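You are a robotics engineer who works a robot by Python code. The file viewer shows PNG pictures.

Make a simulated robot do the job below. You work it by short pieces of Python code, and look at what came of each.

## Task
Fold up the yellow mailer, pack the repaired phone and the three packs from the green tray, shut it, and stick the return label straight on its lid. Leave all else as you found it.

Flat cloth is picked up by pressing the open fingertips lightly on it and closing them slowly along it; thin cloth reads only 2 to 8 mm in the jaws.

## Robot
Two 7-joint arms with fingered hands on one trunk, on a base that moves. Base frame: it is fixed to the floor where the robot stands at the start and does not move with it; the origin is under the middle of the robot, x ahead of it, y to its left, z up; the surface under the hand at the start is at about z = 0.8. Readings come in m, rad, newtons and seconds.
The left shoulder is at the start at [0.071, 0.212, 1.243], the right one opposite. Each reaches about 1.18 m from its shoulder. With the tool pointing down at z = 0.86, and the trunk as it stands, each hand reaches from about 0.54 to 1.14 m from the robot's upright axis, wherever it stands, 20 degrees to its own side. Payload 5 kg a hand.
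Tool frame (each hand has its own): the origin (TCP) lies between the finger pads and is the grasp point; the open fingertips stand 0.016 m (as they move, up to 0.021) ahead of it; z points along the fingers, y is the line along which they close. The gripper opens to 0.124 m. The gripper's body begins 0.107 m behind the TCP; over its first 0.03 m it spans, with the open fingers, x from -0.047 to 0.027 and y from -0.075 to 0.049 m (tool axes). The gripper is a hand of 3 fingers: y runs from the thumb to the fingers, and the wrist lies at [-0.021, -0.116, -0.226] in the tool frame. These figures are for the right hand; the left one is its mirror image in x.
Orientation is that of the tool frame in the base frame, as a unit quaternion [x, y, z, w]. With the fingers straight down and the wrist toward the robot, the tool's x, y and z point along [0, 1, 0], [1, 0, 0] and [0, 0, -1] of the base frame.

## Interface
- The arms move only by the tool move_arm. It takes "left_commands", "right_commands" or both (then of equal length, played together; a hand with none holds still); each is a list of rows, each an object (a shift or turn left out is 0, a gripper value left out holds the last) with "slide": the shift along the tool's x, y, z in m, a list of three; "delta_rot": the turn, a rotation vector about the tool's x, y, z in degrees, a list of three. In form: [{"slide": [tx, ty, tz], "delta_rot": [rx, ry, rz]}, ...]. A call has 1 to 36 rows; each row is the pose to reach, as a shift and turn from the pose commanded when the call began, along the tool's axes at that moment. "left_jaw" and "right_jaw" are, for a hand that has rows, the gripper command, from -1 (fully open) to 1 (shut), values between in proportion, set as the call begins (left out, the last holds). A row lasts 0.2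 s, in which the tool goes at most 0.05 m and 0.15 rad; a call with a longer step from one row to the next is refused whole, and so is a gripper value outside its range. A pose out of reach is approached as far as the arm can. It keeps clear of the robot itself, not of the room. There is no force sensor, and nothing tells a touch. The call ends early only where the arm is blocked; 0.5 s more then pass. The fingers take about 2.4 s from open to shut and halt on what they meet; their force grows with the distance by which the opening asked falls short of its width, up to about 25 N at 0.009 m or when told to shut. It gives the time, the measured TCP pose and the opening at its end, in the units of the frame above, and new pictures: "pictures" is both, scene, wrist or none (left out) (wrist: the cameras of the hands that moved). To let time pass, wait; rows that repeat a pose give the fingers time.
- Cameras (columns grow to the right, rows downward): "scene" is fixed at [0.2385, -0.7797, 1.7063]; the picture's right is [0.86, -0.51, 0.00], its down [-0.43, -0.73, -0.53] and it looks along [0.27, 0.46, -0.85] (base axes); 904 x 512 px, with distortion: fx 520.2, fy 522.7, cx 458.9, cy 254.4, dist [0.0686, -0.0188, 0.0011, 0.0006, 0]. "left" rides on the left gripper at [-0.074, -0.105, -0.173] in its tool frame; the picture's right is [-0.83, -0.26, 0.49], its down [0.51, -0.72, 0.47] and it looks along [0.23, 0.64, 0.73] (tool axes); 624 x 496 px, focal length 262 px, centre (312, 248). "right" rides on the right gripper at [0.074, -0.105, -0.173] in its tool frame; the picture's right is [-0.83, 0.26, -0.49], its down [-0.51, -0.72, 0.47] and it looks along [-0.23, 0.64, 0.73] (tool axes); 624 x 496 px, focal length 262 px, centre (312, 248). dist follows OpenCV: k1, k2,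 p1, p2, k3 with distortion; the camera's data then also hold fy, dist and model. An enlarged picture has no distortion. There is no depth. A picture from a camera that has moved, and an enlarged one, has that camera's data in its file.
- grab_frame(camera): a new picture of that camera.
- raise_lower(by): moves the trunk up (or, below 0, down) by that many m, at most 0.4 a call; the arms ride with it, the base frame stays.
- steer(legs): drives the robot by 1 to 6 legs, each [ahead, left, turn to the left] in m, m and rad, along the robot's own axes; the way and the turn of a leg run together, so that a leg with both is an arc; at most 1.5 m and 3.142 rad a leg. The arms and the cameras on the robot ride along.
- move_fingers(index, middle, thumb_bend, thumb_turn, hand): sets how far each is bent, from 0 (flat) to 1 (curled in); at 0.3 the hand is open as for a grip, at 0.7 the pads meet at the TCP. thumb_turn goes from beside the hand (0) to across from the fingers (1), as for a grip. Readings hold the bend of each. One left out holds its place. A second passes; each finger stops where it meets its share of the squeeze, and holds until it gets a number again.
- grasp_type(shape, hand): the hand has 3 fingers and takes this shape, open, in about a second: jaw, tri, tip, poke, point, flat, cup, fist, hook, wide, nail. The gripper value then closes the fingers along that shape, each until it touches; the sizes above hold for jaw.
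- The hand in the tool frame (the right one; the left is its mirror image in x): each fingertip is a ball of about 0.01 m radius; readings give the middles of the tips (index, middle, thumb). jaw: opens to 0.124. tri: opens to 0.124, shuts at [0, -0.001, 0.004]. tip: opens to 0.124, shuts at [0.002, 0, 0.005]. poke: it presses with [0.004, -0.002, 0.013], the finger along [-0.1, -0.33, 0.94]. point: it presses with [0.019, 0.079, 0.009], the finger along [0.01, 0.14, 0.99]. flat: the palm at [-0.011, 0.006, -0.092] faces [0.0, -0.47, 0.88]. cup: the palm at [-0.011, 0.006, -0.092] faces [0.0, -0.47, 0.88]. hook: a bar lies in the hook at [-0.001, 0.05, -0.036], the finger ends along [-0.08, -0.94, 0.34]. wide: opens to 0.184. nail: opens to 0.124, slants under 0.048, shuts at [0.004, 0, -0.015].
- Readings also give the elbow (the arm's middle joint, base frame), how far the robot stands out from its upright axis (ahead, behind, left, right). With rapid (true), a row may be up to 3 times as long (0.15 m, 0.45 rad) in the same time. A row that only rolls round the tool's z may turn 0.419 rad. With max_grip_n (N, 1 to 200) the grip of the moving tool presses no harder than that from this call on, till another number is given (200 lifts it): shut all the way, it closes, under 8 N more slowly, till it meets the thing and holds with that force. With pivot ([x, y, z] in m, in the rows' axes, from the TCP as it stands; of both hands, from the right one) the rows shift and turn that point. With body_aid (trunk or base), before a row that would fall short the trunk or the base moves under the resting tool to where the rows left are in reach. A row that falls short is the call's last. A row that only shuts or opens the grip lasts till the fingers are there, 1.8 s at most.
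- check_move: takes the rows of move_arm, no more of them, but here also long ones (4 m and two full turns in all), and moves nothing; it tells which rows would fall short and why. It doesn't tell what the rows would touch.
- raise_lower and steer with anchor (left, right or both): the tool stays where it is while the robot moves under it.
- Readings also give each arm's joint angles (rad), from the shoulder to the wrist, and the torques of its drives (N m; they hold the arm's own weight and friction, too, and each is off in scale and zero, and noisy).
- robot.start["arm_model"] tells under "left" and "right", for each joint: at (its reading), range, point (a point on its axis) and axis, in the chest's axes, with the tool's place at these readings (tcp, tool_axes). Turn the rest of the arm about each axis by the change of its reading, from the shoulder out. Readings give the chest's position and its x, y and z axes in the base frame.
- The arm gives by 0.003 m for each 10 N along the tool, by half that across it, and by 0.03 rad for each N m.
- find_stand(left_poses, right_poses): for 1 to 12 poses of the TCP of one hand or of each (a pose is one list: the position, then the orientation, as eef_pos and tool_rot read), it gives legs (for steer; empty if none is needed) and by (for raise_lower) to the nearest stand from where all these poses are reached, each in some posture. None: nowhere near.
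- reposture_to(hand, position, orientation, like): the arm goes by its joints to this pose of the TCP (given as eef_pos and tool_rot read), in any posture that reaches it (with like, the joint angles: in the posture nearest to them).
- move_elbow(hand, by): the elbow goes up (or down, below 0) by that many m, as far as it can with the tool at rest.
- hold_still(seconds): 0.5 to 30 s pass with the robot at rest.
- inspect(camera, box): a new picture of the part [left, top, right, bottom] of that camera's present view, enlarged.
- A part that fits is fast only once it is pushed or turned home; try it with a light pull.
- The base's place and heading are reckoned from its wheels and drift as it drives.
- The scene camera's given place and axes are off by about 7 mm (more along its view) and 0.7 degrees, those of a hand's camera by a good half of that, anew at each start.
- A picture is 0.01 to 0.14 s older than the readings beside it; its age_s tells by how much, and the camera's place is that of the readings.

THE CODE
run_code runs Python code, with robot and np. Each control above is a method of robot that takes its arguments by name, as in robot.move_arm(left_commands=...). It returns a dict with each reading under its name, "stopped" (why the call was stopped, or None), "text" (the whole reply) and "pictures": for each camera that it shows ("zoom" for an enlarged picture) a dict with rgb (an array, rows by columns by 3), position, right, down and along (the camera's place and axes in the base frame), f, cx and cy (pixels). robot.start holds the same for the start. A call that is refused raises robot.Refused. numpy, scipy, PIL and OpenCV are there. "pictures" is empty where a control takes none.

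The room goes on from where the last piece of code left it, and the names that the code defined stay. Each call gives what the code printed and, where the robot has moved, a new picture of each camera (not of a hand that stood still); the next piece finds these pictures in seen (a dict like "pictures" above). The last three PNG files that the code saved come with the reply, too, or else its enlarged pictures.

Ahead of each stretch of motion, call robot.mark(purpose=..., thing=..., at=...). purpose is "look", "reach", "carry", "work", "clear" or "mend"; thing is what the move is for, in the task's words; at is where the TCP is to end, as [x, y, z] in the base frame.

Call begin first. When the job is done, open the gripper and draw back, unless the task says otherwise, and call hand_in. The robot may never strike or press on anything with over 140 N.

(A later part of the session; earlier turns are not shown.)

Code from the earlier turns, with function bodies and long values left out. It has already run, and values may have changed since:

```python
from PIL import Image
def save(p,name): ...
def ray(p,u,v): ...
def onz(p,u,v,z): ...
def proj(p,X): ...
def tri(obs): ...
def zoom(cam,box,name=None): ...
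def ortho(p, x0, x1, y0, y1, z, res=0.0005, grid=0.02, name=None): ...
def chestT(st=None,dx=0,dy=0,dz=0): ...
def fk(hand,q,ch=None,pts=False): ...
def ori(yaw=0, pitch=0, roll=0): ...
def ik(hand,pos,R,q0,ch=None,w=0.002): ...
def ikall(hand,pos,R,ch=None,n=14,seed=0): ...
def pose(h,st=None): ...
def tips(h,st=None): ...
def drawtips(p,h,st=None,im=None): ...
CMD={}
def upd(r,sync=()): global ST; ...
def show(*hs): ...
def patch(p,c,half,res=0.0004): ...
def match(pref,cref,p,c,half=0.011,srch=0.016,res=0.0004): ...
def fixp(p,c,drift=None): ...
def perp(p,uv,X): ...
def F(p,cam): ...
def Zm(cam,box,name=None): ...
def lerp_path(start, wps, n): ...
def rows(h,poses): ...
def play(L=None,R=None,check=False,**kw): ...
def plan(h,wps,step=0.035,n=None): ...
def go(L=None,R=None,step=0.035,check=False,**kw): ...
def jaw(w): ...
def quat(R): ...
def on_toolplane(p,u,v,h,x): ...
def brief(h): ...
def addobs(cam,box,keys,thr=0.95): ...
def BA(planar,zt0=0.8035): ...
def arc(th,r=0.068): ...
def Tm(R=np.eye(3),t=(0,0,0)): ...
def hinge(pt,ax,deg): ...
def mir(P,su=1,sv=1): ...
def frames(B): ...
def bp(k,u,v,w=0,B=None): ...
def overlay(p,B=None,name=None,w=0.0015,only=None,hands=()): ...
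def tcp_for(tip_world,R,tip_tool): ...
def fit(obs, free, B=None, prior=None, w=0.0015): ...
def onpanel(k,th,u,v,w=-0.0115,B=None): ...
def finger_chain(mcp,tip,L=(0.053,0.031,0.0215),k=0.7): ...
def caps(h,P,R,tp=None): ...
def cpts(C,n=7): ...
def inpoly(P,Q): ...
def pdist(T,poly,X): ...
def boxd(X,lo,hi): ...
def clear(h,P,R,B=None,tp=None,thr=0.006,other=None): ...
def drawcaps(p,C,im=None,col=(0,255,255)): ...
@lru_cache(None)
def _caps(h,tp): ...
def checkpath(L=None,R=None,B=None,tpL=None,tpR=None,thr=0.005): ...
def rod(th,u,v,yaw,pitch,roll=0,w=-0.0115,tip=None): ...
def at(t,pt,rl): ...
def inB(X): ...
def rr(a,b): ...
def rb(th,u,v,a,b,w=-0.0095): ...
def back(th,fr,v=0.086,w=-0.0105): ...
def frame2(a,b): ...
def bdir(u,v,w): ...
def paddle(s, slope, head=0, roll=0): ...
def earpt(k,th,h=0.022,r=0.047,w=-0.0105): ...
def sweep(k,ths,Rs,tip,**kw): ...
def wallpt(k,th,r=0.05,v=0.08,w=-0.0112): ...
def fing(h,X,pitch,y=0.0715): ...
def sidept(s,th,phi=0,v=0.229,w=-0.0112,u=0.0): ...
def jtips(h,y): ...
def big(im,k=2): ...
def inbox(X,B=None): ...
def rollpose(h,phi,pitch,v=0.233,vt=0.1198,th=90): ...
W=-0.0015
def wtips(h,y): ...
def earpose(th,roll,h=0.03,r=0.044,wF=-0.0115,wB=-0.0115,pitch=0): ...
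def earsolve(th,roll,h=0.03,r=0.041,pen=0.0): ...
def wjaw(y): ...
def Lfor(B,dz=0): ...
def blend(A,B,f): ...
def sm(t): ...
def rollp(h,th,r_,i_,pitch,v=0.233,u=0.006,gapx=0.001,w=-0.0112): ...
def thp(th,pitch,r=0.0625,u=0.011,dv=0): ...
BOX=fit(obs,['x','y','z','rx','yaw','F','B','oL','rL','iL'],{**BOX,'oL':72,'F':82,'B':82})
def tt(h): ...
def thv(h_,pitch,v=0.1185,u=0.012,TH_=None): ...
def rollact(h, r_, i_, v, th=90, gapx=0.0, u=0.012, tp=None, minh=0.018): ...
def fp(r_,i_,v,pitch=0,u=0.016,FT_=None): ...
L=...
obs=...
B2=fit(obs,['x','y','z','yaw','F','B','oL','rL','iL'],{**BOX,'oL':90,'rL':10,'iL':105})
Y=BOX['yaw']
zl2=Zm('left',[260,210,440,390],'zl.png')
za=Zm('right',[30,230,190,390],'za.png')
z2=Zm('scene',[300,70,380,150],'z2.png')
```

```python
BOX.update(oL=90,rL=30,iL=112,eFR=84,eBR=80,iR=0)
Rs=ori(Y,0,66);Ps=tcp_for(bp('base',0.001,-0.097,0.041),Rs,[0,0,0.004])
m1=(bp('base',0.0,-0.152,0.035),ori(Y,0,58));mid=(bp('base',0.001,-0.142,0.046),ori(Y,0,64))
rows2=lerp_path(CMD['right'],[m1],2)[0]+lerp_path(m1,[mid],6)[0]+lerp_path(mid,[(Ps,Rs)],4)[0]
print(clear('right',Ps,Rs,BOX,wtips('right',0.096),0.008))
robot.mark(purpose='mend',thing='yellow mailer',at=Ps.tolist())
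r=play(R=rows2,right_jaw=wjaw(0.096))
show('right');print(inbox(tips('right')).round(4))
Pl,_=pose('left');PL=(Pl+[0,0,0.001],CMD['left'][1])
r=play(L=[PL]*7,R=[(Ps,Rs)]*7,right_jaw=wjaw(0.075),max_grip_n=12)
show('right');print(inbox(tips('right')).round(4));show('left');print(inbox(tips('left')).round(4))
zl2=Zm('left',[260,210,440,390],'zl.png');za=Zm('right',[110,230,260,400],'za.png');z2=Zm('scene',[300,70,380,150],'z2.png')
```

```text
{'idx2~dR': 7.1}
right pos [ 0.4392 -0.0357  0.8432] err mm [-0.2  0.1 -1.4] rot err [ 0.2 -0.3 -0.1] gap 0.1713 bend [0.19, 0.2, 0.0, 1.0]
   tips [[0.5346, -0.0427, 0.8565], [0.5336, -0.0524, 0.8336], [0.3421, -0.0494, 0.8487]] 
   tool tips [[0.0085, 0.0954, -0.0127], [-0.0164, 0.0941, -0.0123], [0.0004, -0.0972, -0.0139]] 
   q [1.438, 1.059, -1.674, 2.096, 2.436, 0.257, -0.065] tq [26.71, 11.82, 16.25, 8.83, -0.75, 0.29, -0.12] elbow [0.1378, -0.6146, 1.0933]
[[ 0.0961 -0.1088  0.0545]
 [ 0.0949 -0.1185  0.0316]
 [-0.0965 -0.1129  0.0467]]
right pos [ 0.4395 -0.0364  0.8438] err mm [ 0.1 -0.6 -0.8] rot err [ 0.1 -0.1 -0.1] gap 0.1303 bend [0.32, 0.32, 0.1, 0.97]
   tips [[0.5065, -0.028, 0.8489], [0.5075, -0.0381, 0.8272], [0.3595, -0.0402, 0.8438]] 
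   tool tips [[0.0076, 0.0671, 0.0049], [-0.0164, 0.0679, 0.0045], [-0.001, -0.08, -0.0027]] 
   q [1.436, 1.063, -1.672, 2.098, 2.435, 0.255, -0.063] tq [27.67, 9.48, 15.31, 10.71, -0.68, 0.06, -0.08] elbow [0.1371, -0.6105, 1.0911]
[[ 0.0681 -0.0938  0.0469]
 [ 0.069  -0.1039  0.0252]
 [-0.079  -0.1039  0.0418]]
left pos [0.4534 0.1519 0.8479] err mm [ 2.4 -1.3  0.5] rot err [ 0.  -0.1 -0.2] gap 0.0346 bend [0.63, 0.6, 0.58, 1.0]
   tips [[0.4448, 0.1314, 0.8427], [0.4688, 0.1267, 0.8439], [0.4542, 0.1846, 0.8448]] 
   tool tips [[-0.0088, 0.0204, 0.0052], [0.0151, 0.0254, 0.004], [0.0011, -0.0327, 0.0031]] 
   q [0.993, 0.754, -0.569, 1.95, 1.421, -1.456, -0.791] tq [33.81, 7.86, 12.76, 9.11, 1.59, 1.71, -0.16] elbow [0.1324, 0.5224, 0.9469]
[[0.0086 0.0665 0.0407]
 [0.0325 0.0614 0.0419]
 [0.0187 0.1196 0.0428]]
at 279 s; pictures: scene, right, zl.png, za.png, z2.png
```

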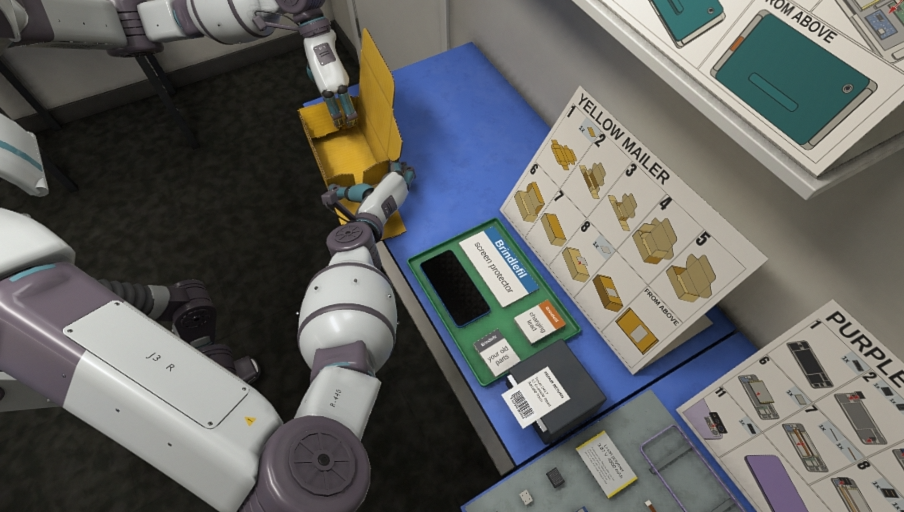

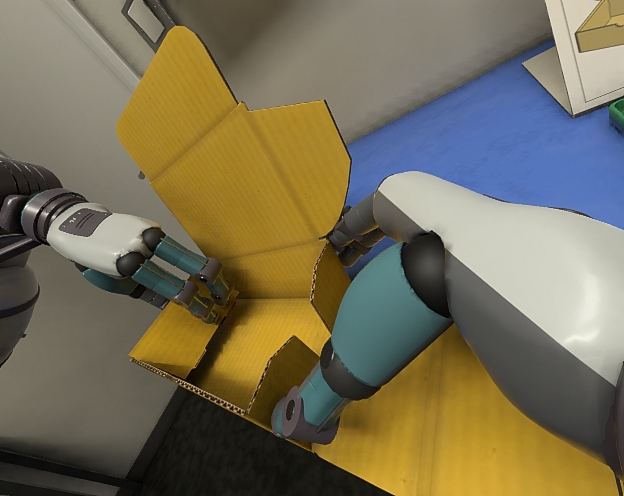

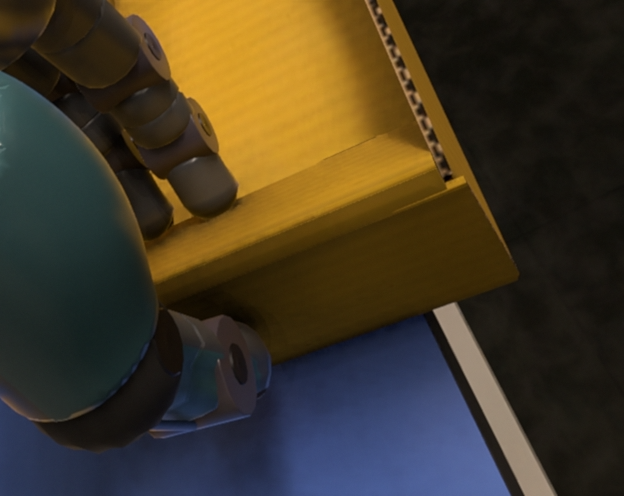

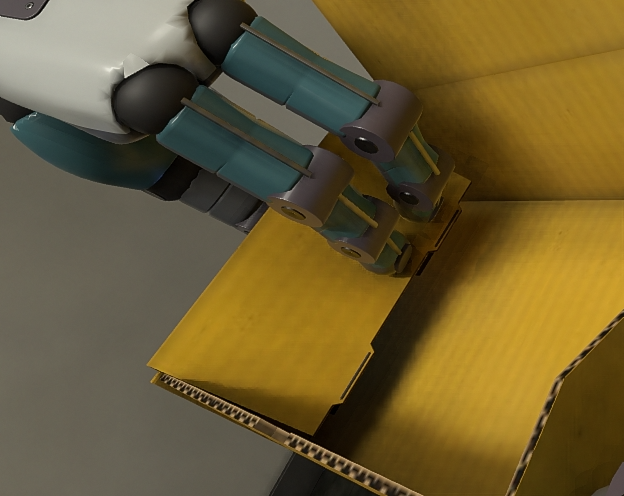

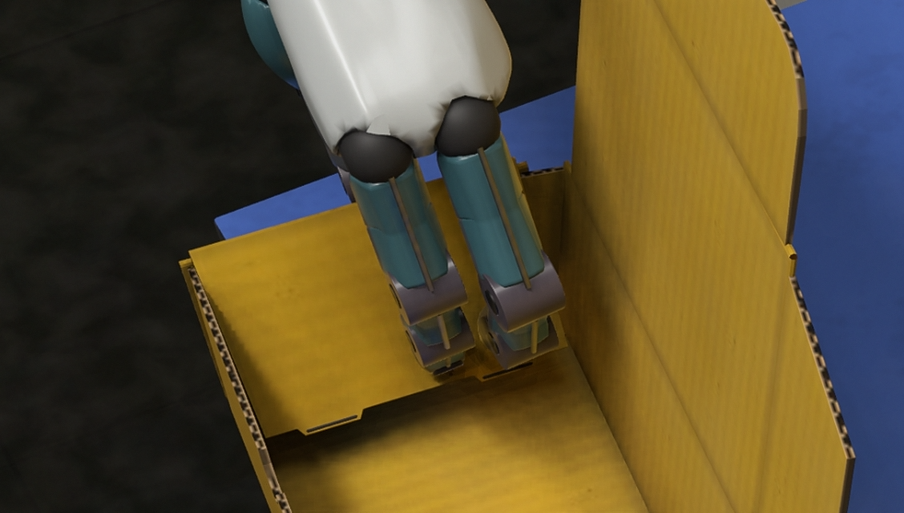

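```python
upd(robot.hold_still(seconds=0.5));show('right');show('left')
pr=F(robot.grab_frame(camera='right')['pictures']['right'],'right');Image.fromarray(big(pr['rgb'])).save('r.png')
zs=Zm('scene',[270,20,470,260],'zs.png');pl=F(robot.grab_frame(camera='left')['pictures']['left'],'left');Image.fromarray(big(pl['rgb'])).save('l.png')
```

```text
right pos [ 0.4393 -0.0343  0.8438] err mm [-0.1  1.5 -0.8] rot err [ 0.1 -0.2  0. ] gap 0.1284 bend [0.35, 0.34, 0.16, 0.97]
   tips [[0.4985, -0.0234, 0.8485], [0.5054, -0.0345, 0.8273], [0.3601, -0.0367, 0.8446]] 
   tool tips [[0.0082, 0.0594, 0.0074], [-0.0158, 0.066, 0.0058], [0.0005, -0.0792, -0.0016]] 
   q [1.436, 1.061, -1.672, 2.098, 2.435, 0.255, -0.065] tq [27.7, 10.58, 15.35, 9.44, -0.63, 0.39, 0.03] elbow [0.1395, -0.6127, 1.0927]
left pos [0.4534 0.1519 0.8477] err mm [ 2.4 -1.3  0.3] rot err [ 0.  -0.1 -0.2] gap 0.0341 bend [0.63, 0.6, 0.58, 1.0]
   tips [[0.4448, 0.1314, 0.8425], [0.4694, 0.1256, 0.8441], [0.4542, 0.1846, 0.8446]] 
   tool tips [[-0.0088, 0.0204, 0.0052], [0.0157, 0.0265, 0.0036], [0.0011, -0.0327, 0.0031]] 
   q [0.993, 0.754, -0.569, 1.95, 1.421, -1.456, -0.791] tq [32.23, 7.77, 11.55, 9.23, 1.64, 1.34, -0.07] elbow [0.1324, 0.5224, 0.9469]
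at 280 s; pictures: scene, right, r.png, zs.png, l.png
```

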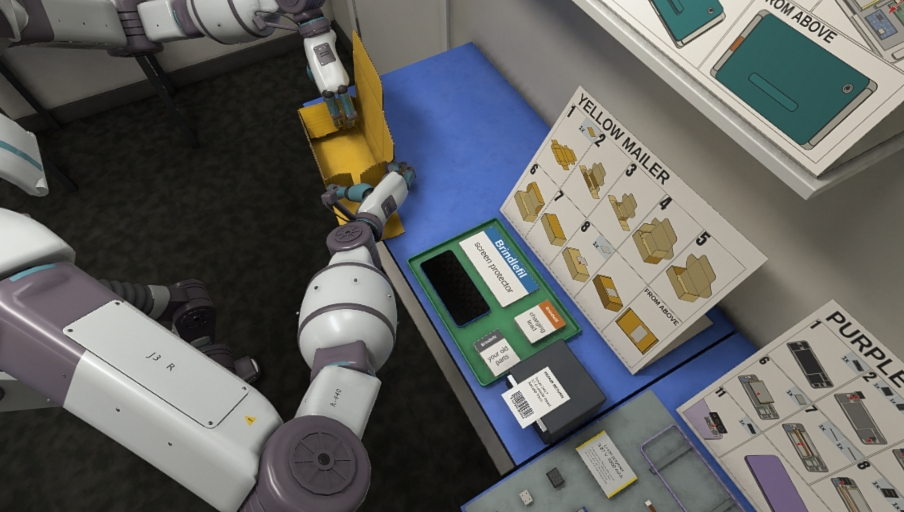

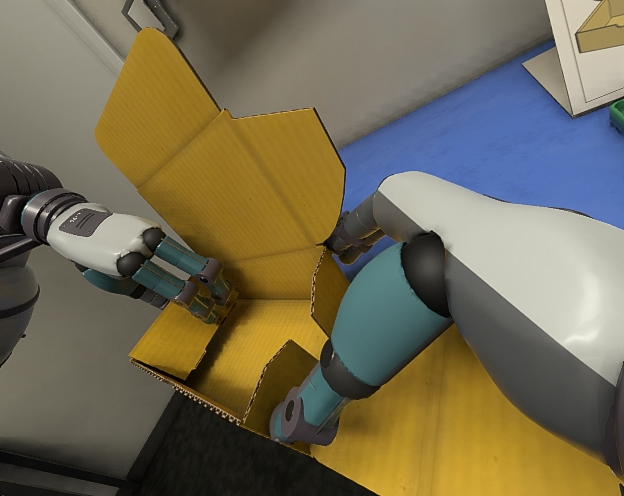

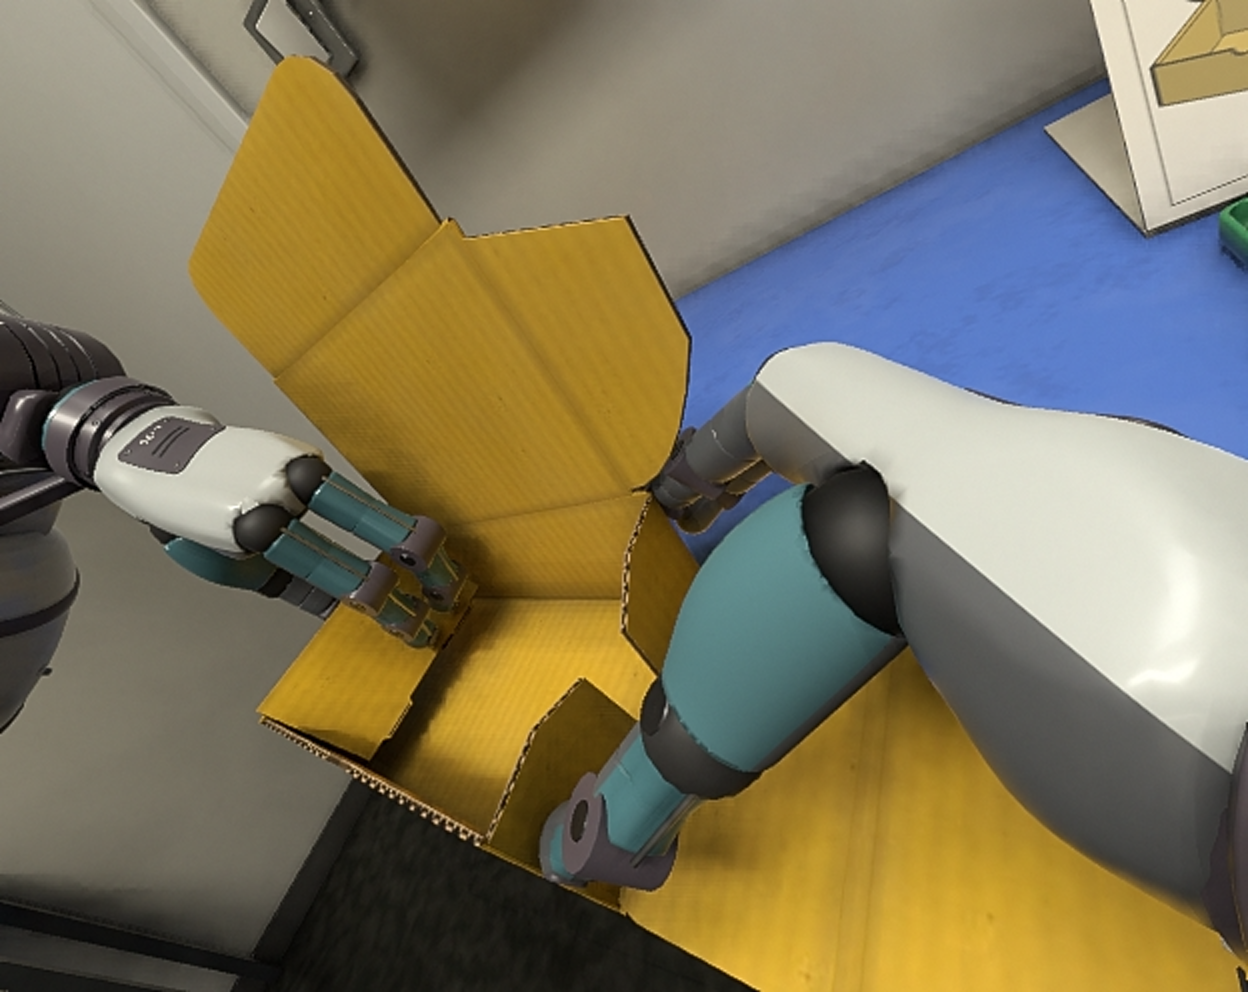

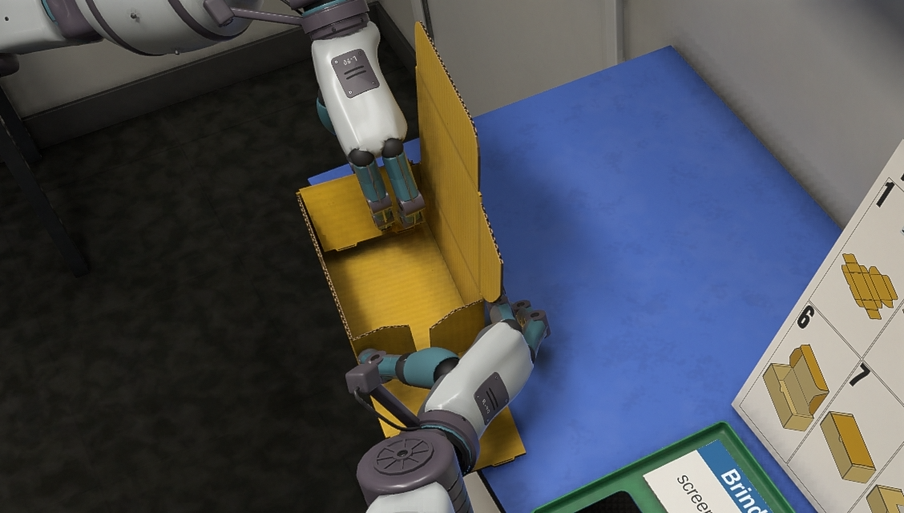

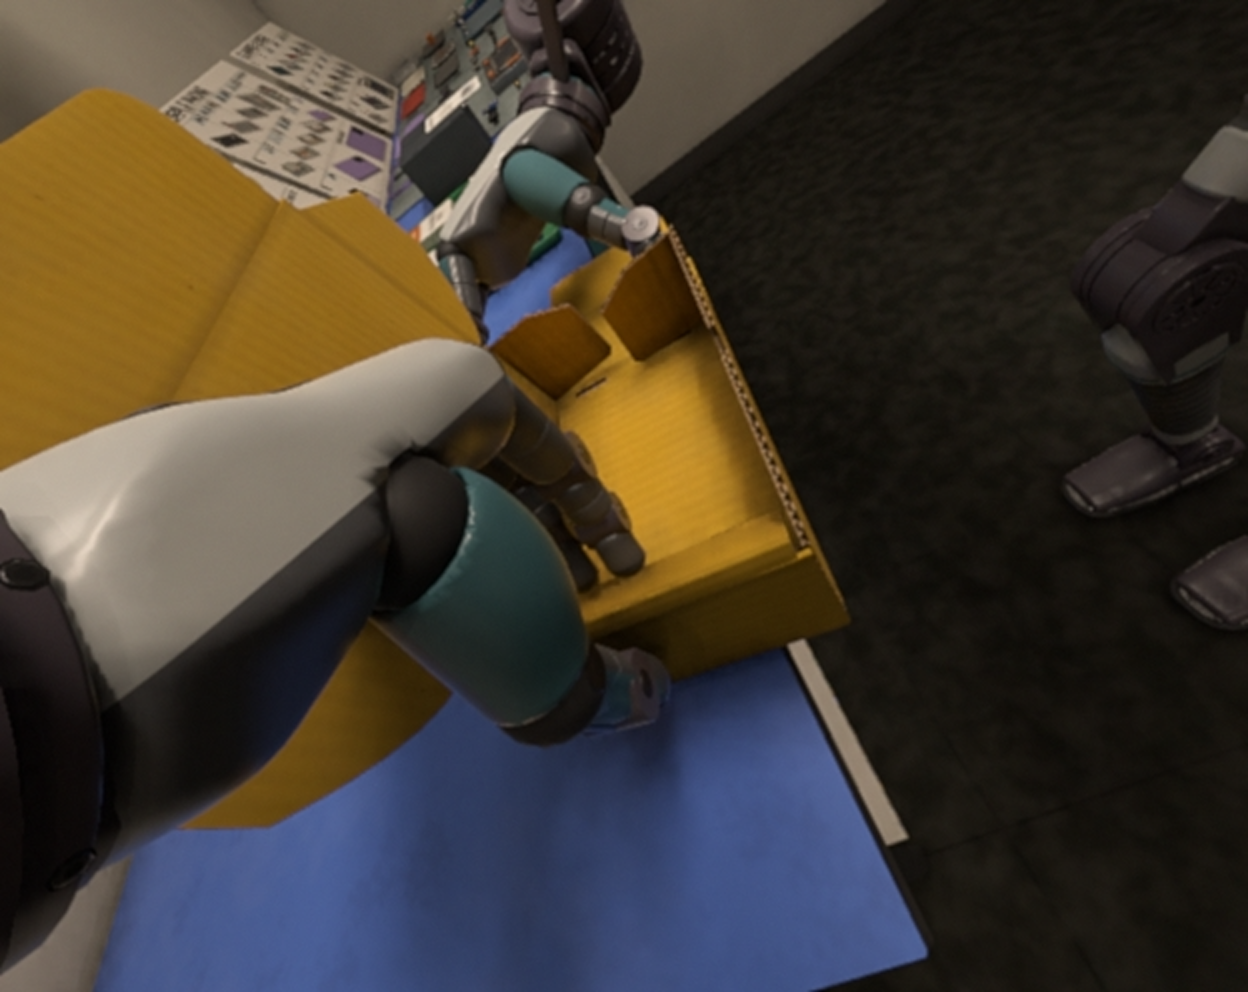

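```python
z2=Zm('scene',[300,70,380,150],'z2.png');zl2=Zm('left',[260,210,440,390],'zl.png')
obs=[(zs,'iR',0.0555,-0.2485,525,452,0.0015),(zs,'oR',-0.063,-0.1765,385,436,0.0015),(zs,'F',-0.1295,-0.105,353,340,0),(zs,'F',-0.1295,0.105,300,194,0),(zs,'lid',0.2485,-0.0975,480,192,0),(zs,'B',0.1295,-0.105,484,300,0),
(pr,'F',-0.1295,-0.105,243,422,0),(pr,'F',-0.1295,0.105,132,361,0),(pr,'B',0.1295,-0.105,324,246,0),(pr,'lid',0.2485,-0.0975,226,109,0.0015),(pr,'lid',0.2485,0.0975,137,189,0.0015),(pr,'base',-0.063,-0.1075,312,456,0.0015),
(pl,'oL',-0.063,0.1075,425,310,W),(pl,'oL',-0.063,0.1765,406,275,W),(pl,'F',-0.1295,-0.105,335,115,0),(pl,'base',0.045,-0.099,289,197,0.0015),(pl,'oR',0.063,-0.1765,277,152,0.0015)]
B2=fit(obs,['x','y','z','yaw','rx','ry','F','B','oL'],{**BOX,'yaw':-6,'F':90,'B':84})
print(inbox(tips('left'),B2).round(4),inbox(tips('right'),B2).round(4));print(clear('left',*pose('left'),B2,None,0.005),clear('right',*pose('right'),B2,None,0.005))
Image.fromarray(big(overlay(pr,B2))).save('r.png')
```

```text
{'x': 0.4244, 'y': 0.0685, 'z': 0.8022, 'yaw': -7.4664, 'rx': 0.2633, 'ry': -1.4282, 'F': 92.393, 'B': 80.6484, 'oL': 89.7965} res mm [ 1.3  1.5  0.8  1.2  4.1  2.9  1.4  1.9  0.4  0.7  0.5  3.9  0.9  0.5  3.   3.8 30.7]
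[[0.0131 0.0653 0.0396]
 [0.0382 0.0626 0.0407]
 [0.0155 0.1192 0.0415]] [[ 0.0866 -0.0812  0.0445]
 [ 0.0943 -0.0914  0.0231]
 [-0.049  -0.1124  0.0441]]
{'th3~eBL': 1.9, 'th3~oL': -0.7, 'idx3~iL': -2.6, 'mid3~iL': 0.1} {'th3~F': 0.7, 'idx2~B': 3.0, 'idx3~B': 4.7, 'th3~eFR': -6.0, 'idx2~eBR': 3.0}
at 280 s; pictures: z2.png, zl.png, r.png
```

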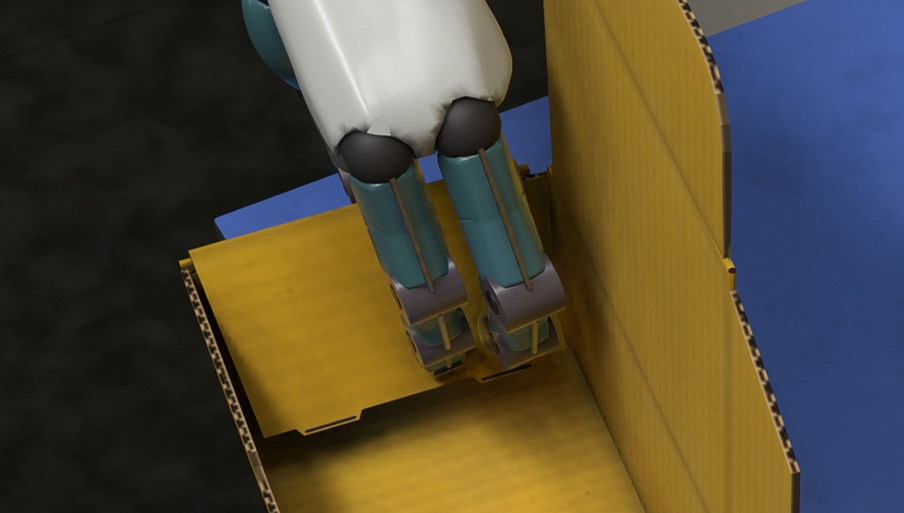

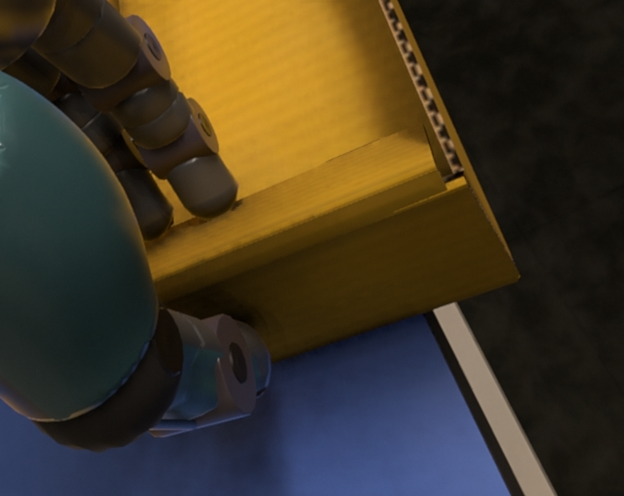

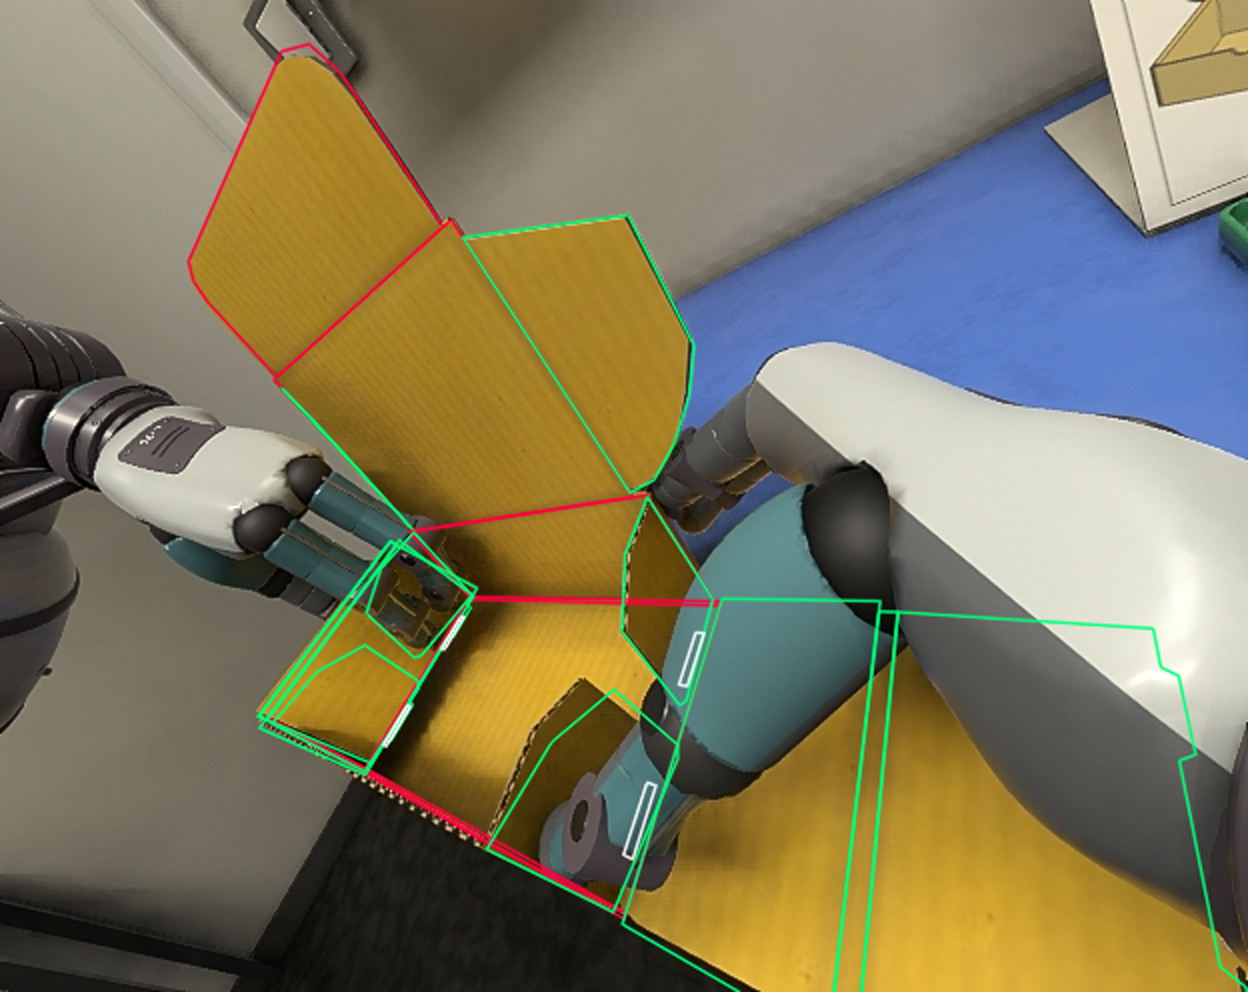

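```python
BOX.update(B2);BOX.update(z=0.802,rx=0,ry=0,F=82,B=80);B0=dict(BOX)
BOX.update(x=B0['x']+0.036);Y=BOX['yaw']
Rs=ori(Y,0,66);Ps=tcp_for(bp('base',0.001,-0.097,0.041),Rs,[0,0,0.004])
Pb=Ps+bdir(0,-0.035,0.008)
Pl,_=pose('left');Rl=CMD['left'][1];Pl=Pl+[-0.002,0.001,-0.001]
Pr,Rr=CMD['right']
R_=[(Pr+bdir(0,-0.01,0.002),Rr),(Pr+bdir(0,-0.02,0.004),Rr)]+lerp_path((Pr+bdir(0,-0.02,0.004),Rr),[(Pb,Rs)],6)[0]
L_=[(Pl,Rl)]*3+lerp_path((Pl,Rl),[(Pl+[0.036,0,0],Rl)],5)[0]
robot.mark(purpose='mend',thing='yellow mailer',at=L_[-1][0].tolist())
r=play(L_,R_,right_jaw=wjaw(0.097),max_grip_n=12)
show('left');show('right')
pr=F(robot.grab_frame(camera='right')['pictures']['right'],'right');Image.fromarray(big(overlay(pr))).save('r.png')
zs=Zm('scene',[270,20,470,260]);overlay(zs,BOX,'zs.png');zl2=Zm('left',[260,210,440,390],'zl.png')
```

```text
left pos [0.488  0.1536 0.8463] err mm [ 0.6  0.7 -0.4] rot err [ 0.  -0.1 -0.2] gap 0.0327 bend [0.63, 0.6, 0.57, 1.0]
   tips [[0.4795, 0.1336, 0.8415], [0.5034, 0.128, 0.8412], [0.4877, 0.1851, 0.8424]] 
   tool tips [[-0.0087, 0.0199, 0.0048], [0.0151, 0.0258, 0.0051], [0.0, -0.0315, 0.0039]] 
   q [1.049, 0.714, -0.585, 1.855, 1.421, -1.473, -0.833] tq [35.51, 8.96, 14.48, 8.79, 1.67, 1.34, 0.09] elbow [0.156, 0.5114, 0.9478]
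right pos [ 0.444  -0.0663  0.8504] err mm [ 0.2 -0.1 -2.2] rot err [ 0.1 -0.2  0.1] gap 0.1744 bend [0.18, 0.19, 0.0, 1.0]
   tips [[0.538, -0.0886, 0.8638], [0.5372, -0.0968, 0.841], [0.3459, -0.0682, 0.8567]] 
   tool tips [[0.0079, 0.0961, -0.0144], [-0.0163, 0.0963, -0.0127], [0.0002, -0.097, -0.016]] 
   q [1.433, 1.115, -1.688, 2.157, 2.485, 0.401, -0.082] tq [24.83, 13.19, 14.83, 9.84, -1.06, 0.22, 0.03] elbow [0.118, -0.6273, 1.1018]
at 282 s; pictures: scene, right, left, r.png, zs.png, zl.png
```

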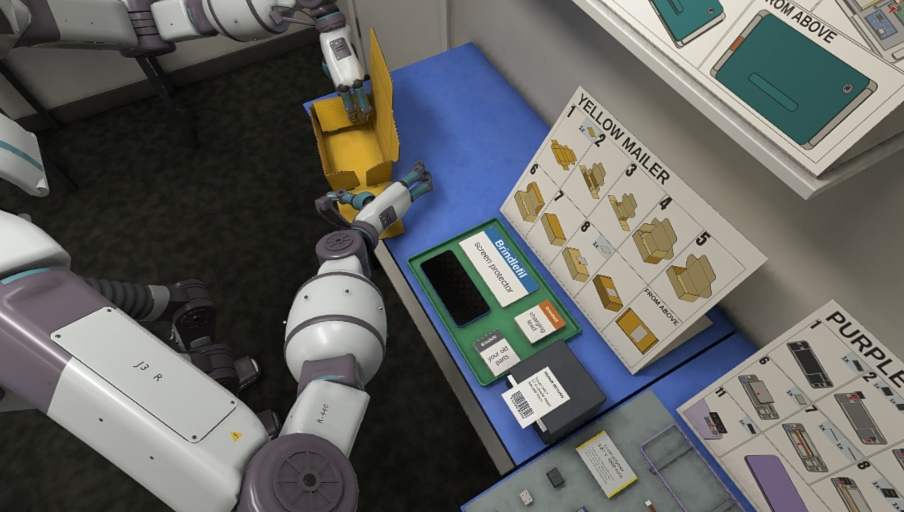

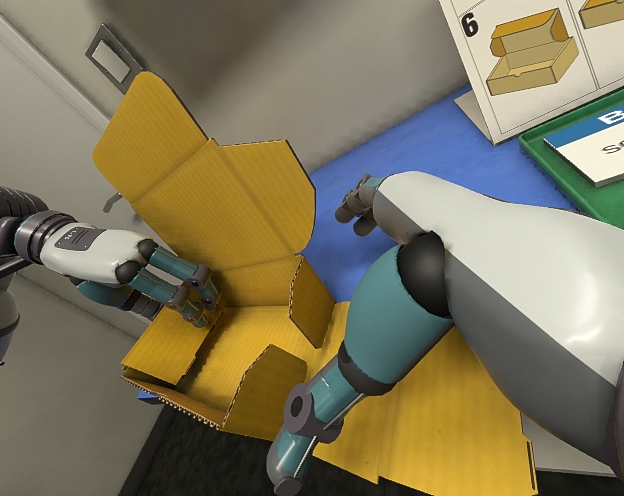

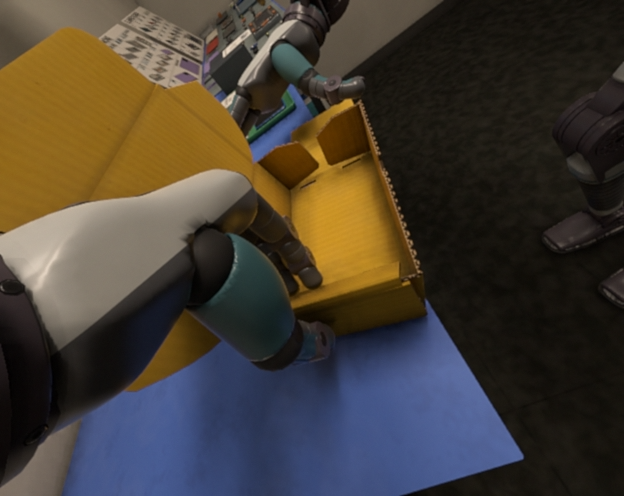

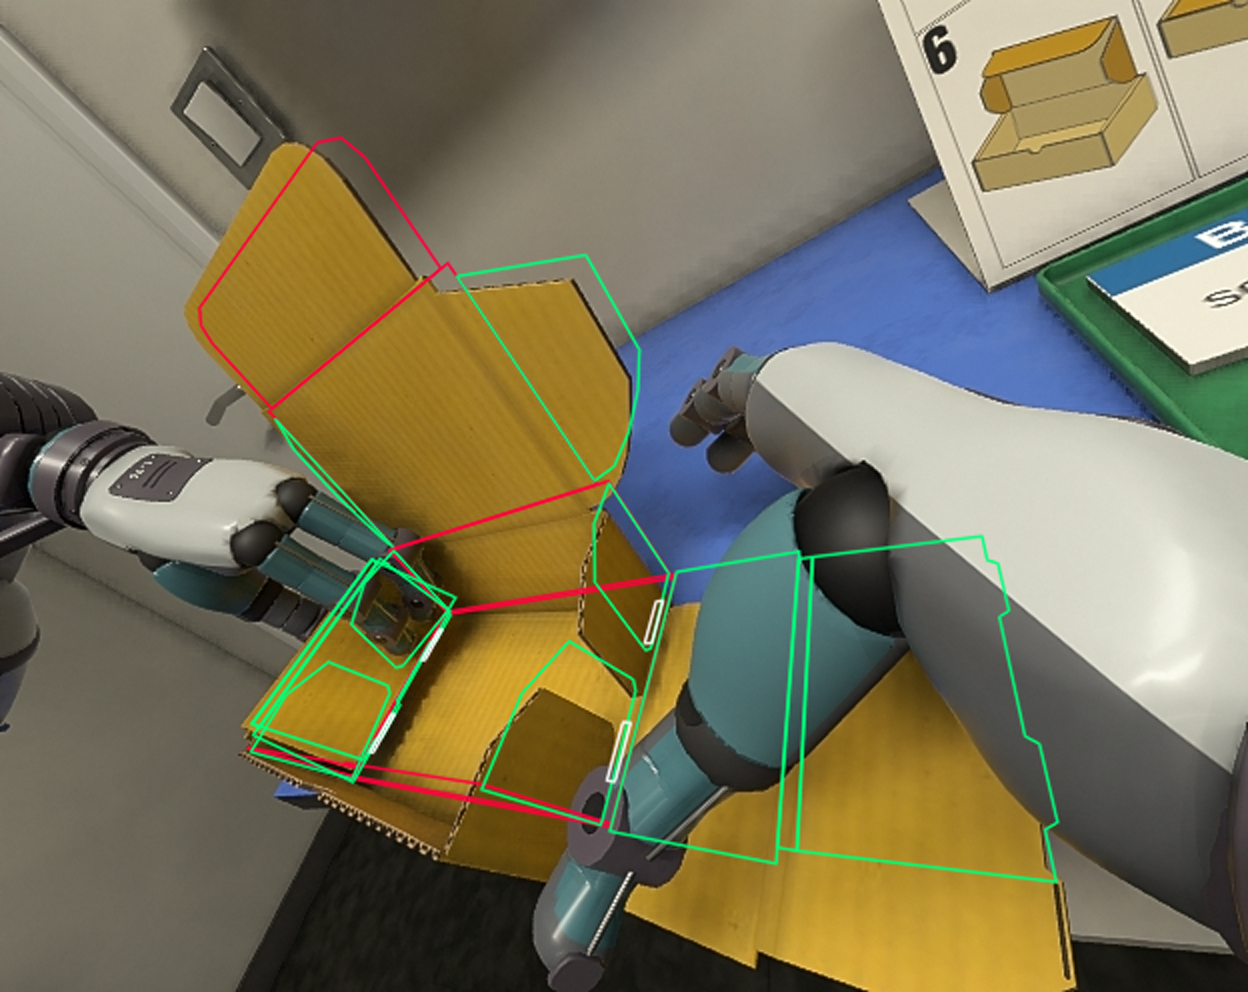

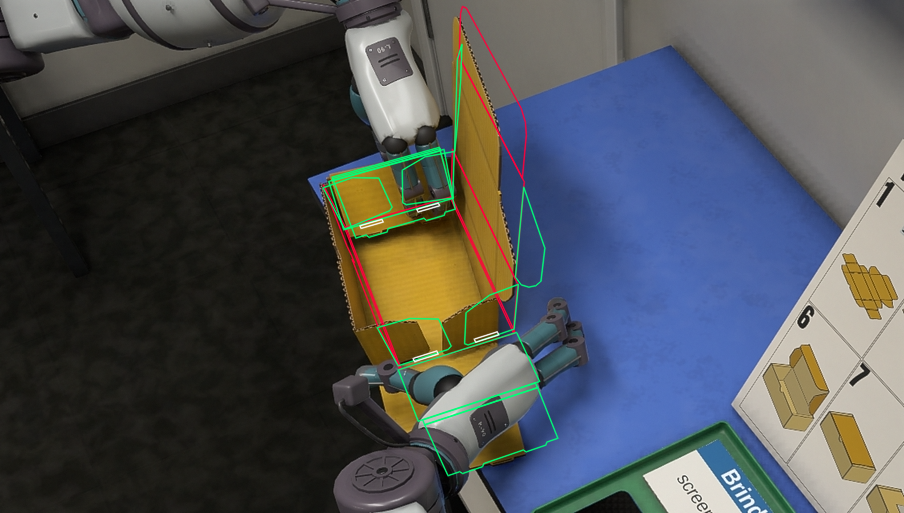

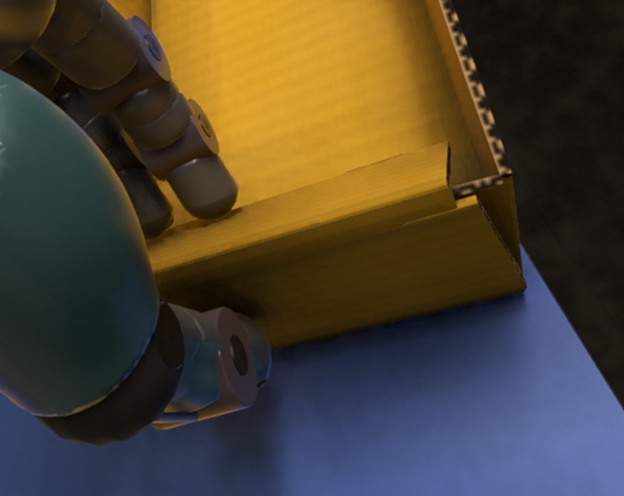

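```python
pl=F(seen['left'],'left')
obs=[(zs,'iR',0.0555,-0.2485,525,452,0.0015),(zs,'F',-0.1295,-0.105,354,330,0),(zs,'F',-0.1295,0.105,321,187,0),(zs,'lid',0.2485,-0.0975,500,190,0),(zs,'B',0.1295,-0.105,501,297,0),
(pr,'F',-0.1295,-0.105,220,428,0),(pr,'F',-0.1295,0.105,122,378,0),(pr,'B',0.1295,-0.105,302,255,0),(pr,'lid',0.2485,-0.0975,212,138,0.0015),(pr,'oR',-0.063,-0.1765,378,483,0.0015),
(zl2,'oL',-0.063,0.1075,526,290,W),(zl2,'oL',-0.063,0.1765,477,199,W),(zl2,'F',-0.1295,0.105,510,175,0),(zl2,'iL',-0.0585,0.183,450,186,W),(zl2,'iL',-0.0555,0.2485,448,141,W),(pl,'F',-0.1295,-0.105,360,100,0),(pr,'iL',-0.0555,0.2485,176,385,W)]
B2=fit(obs,['x','y','yaw','F','B','oL','rL','iL'],{**BOX,'yaw':-13})
BOX.update(B2);Y=BOX['yaw']
print(inbox(tips('left')).round(4),inbox(tips('right')).round(4));print(clear('left',*pose('left'),BOX,None,0.005))
Rs=ori(Y,0,66);Ps=tcp_for(bp('base',0.001,-0.096,0.041),Rs,[0,0,0.004])
rowsR=plan('right',[(Ps+bdir(0,-0.03,0.007),Rs),(Ps,Rs)],step=0.02)
for x in rowsR: print(clear('right',*x,BOX,None,0.01))
Image.fromarray(big(overlay(pr))).save('r.png')
```

```text
{'x': 0.4486, 'y': 0.0685, 'yaw': -12.4065, 'F': 82.1899, 'B': 81.7856, 'oL': 88.55, 'rL': 1.4201, 'iL': 144.2918} res mm [2.  0.4 5.  4.2 2.8 0.8 2.8 0.9 1.2 1.2 1.3 0.2 1.6 1.5 0.9 1.2 2.4]
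[[0.0162 0.0702 0.0395]
 [0.0408 0.0698 0.0392]
 [0.0132 0.1223 0.0404]] [[ 0.1211 -0.1342  0.0618]
 [ 0.1221 -0.1424  0.039 ]
 [-0.0709 -0.1556  0.0547]]
{'th3~eBL': 5.0, 'th3~oL': 1.4, 'idx3~iL': -1.2, 'mid3~iL': -1.0}
{}
{}
{}
at 282 s; pictures: r.png
```

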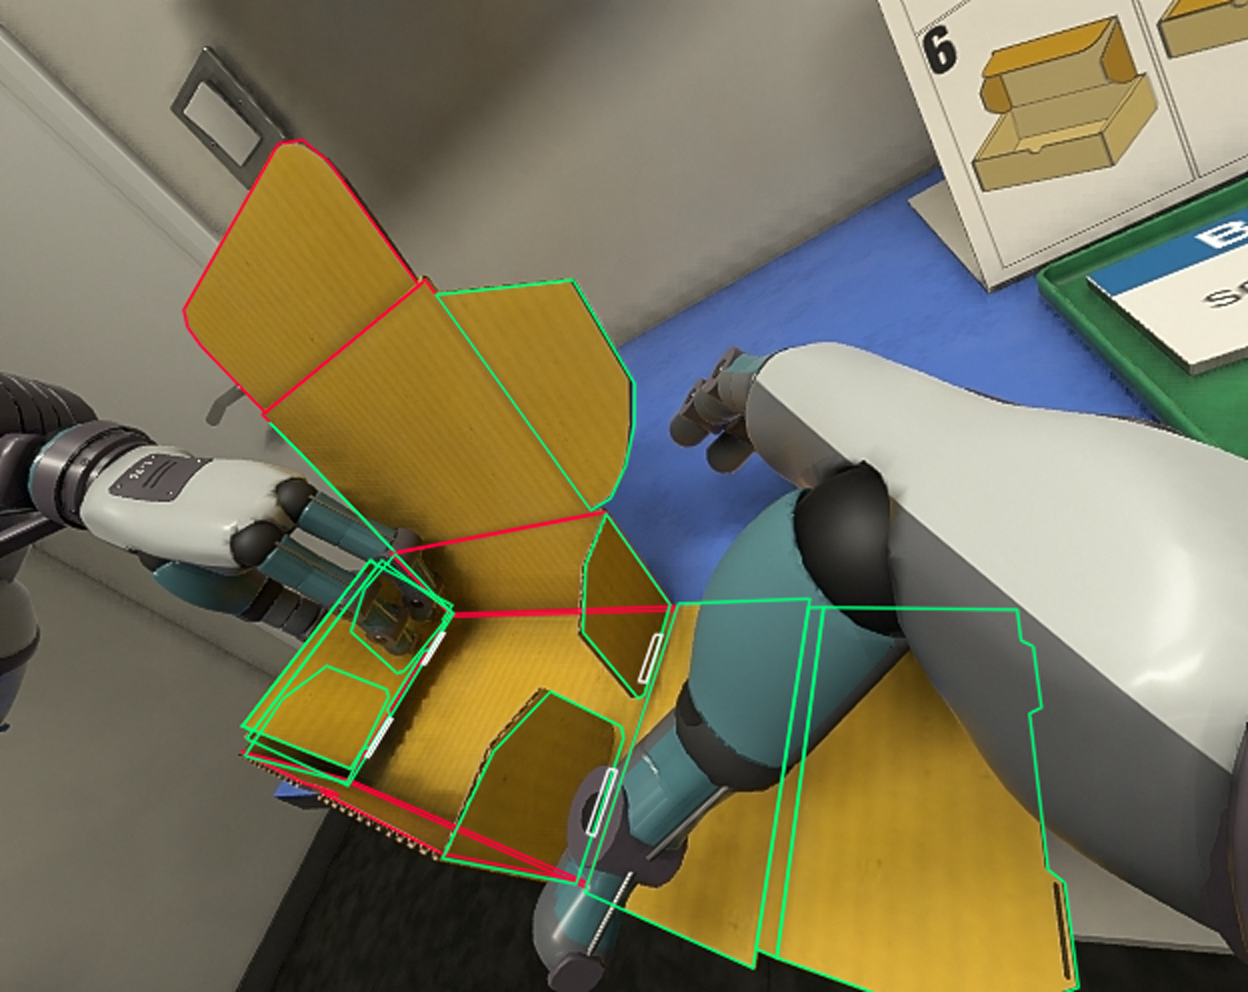

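```python
robot.mark(purpose='mend',thing='yellow mailer',at=Ps.tolist())
r=play(R=rowsR)
r=play(R=[(Ps,Rs)]*8,right_jaw=wjaw(0.074),max_grip_n=12)
show('right');print(inbox(tips('right')).round(4));show('left');print(inbox(tips('left')).round(4))
pr=F(robot.grab_frame(camera='right')['pictures']['right'],'right');Image.fromarray(big(overlay(pr,{**BOX,'F':90,'B':90}))).save('r.png')
zl2=Zm('left',[260,210,440,390],'zl.png');z2=Zm('scene',[300,70,380,150],'z2.png')
```

```text
right pos [ 0.4287 -0.0297  0.8438] err mm [ 0.6 -0.7 -0.8] rot err [ 0.2 -0.5 -0.6] gap 0.1292 bend [0.32, 0.33, 0.15, 0.97]
   tips [[0.496, -0.0371, 0.8498], [0.4939, -0.0461, 0.8269], [0.3515, -0.0144, 0.8444]] 
   tool tips [[0.0082, 0.0673, 0.005], [-0.0165, 0.0671, 0.0058], [0.0001, -0.0787, -0.0027]] 
   q [1.422, 1.037, -1.738, 2.217, 2.543, 0.639, -0.147] tq [24.01, 8.44, 12.31, 11.6, -1.14, -0.87, -0.07] elbow [0.144, -0.6081, 1.0802]
[[ 0.069  -0.093   0.0478]
 [ 0.0689 -0.1022  0.0249]
 [-0.077  -0.1018  0.0424]]
left pos [0.4862 0.1538 0.847 ] err mm [-1.2  0.9  0.3] rot err [0.1 0.  0. ] gap 0.0331 bend [0.63, 0.6, 0.59, 1.0]
   tips [[0.4778, 0.1338, 0.8422], [0.5016, 0.1294, 0.8435], [0.4868, 0.186, 0.8432]] 
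   tool tips [[-0.0087, 0.0199, 0.0048], [0.0151, 0.0246, 0.0035], [0.0011, -0.0322, 0.0039]] 
   q [1.052, 0.714, -0.585, 1.859, 1.421, -1.477, -0.826] tq [35.55, 5.55, 14.12, 8.07, 1.97, 1.69, -0.04] elbow [0.1573, 0.5086, 0.9445]
[[0.0145 0.07   0.0402]
 [0.0388 0.0709 0.0415]
 [0.0121 0.123  0.0412]]
at 287 s; pictures: scene, right, r.png, zl.png, z2.png
```

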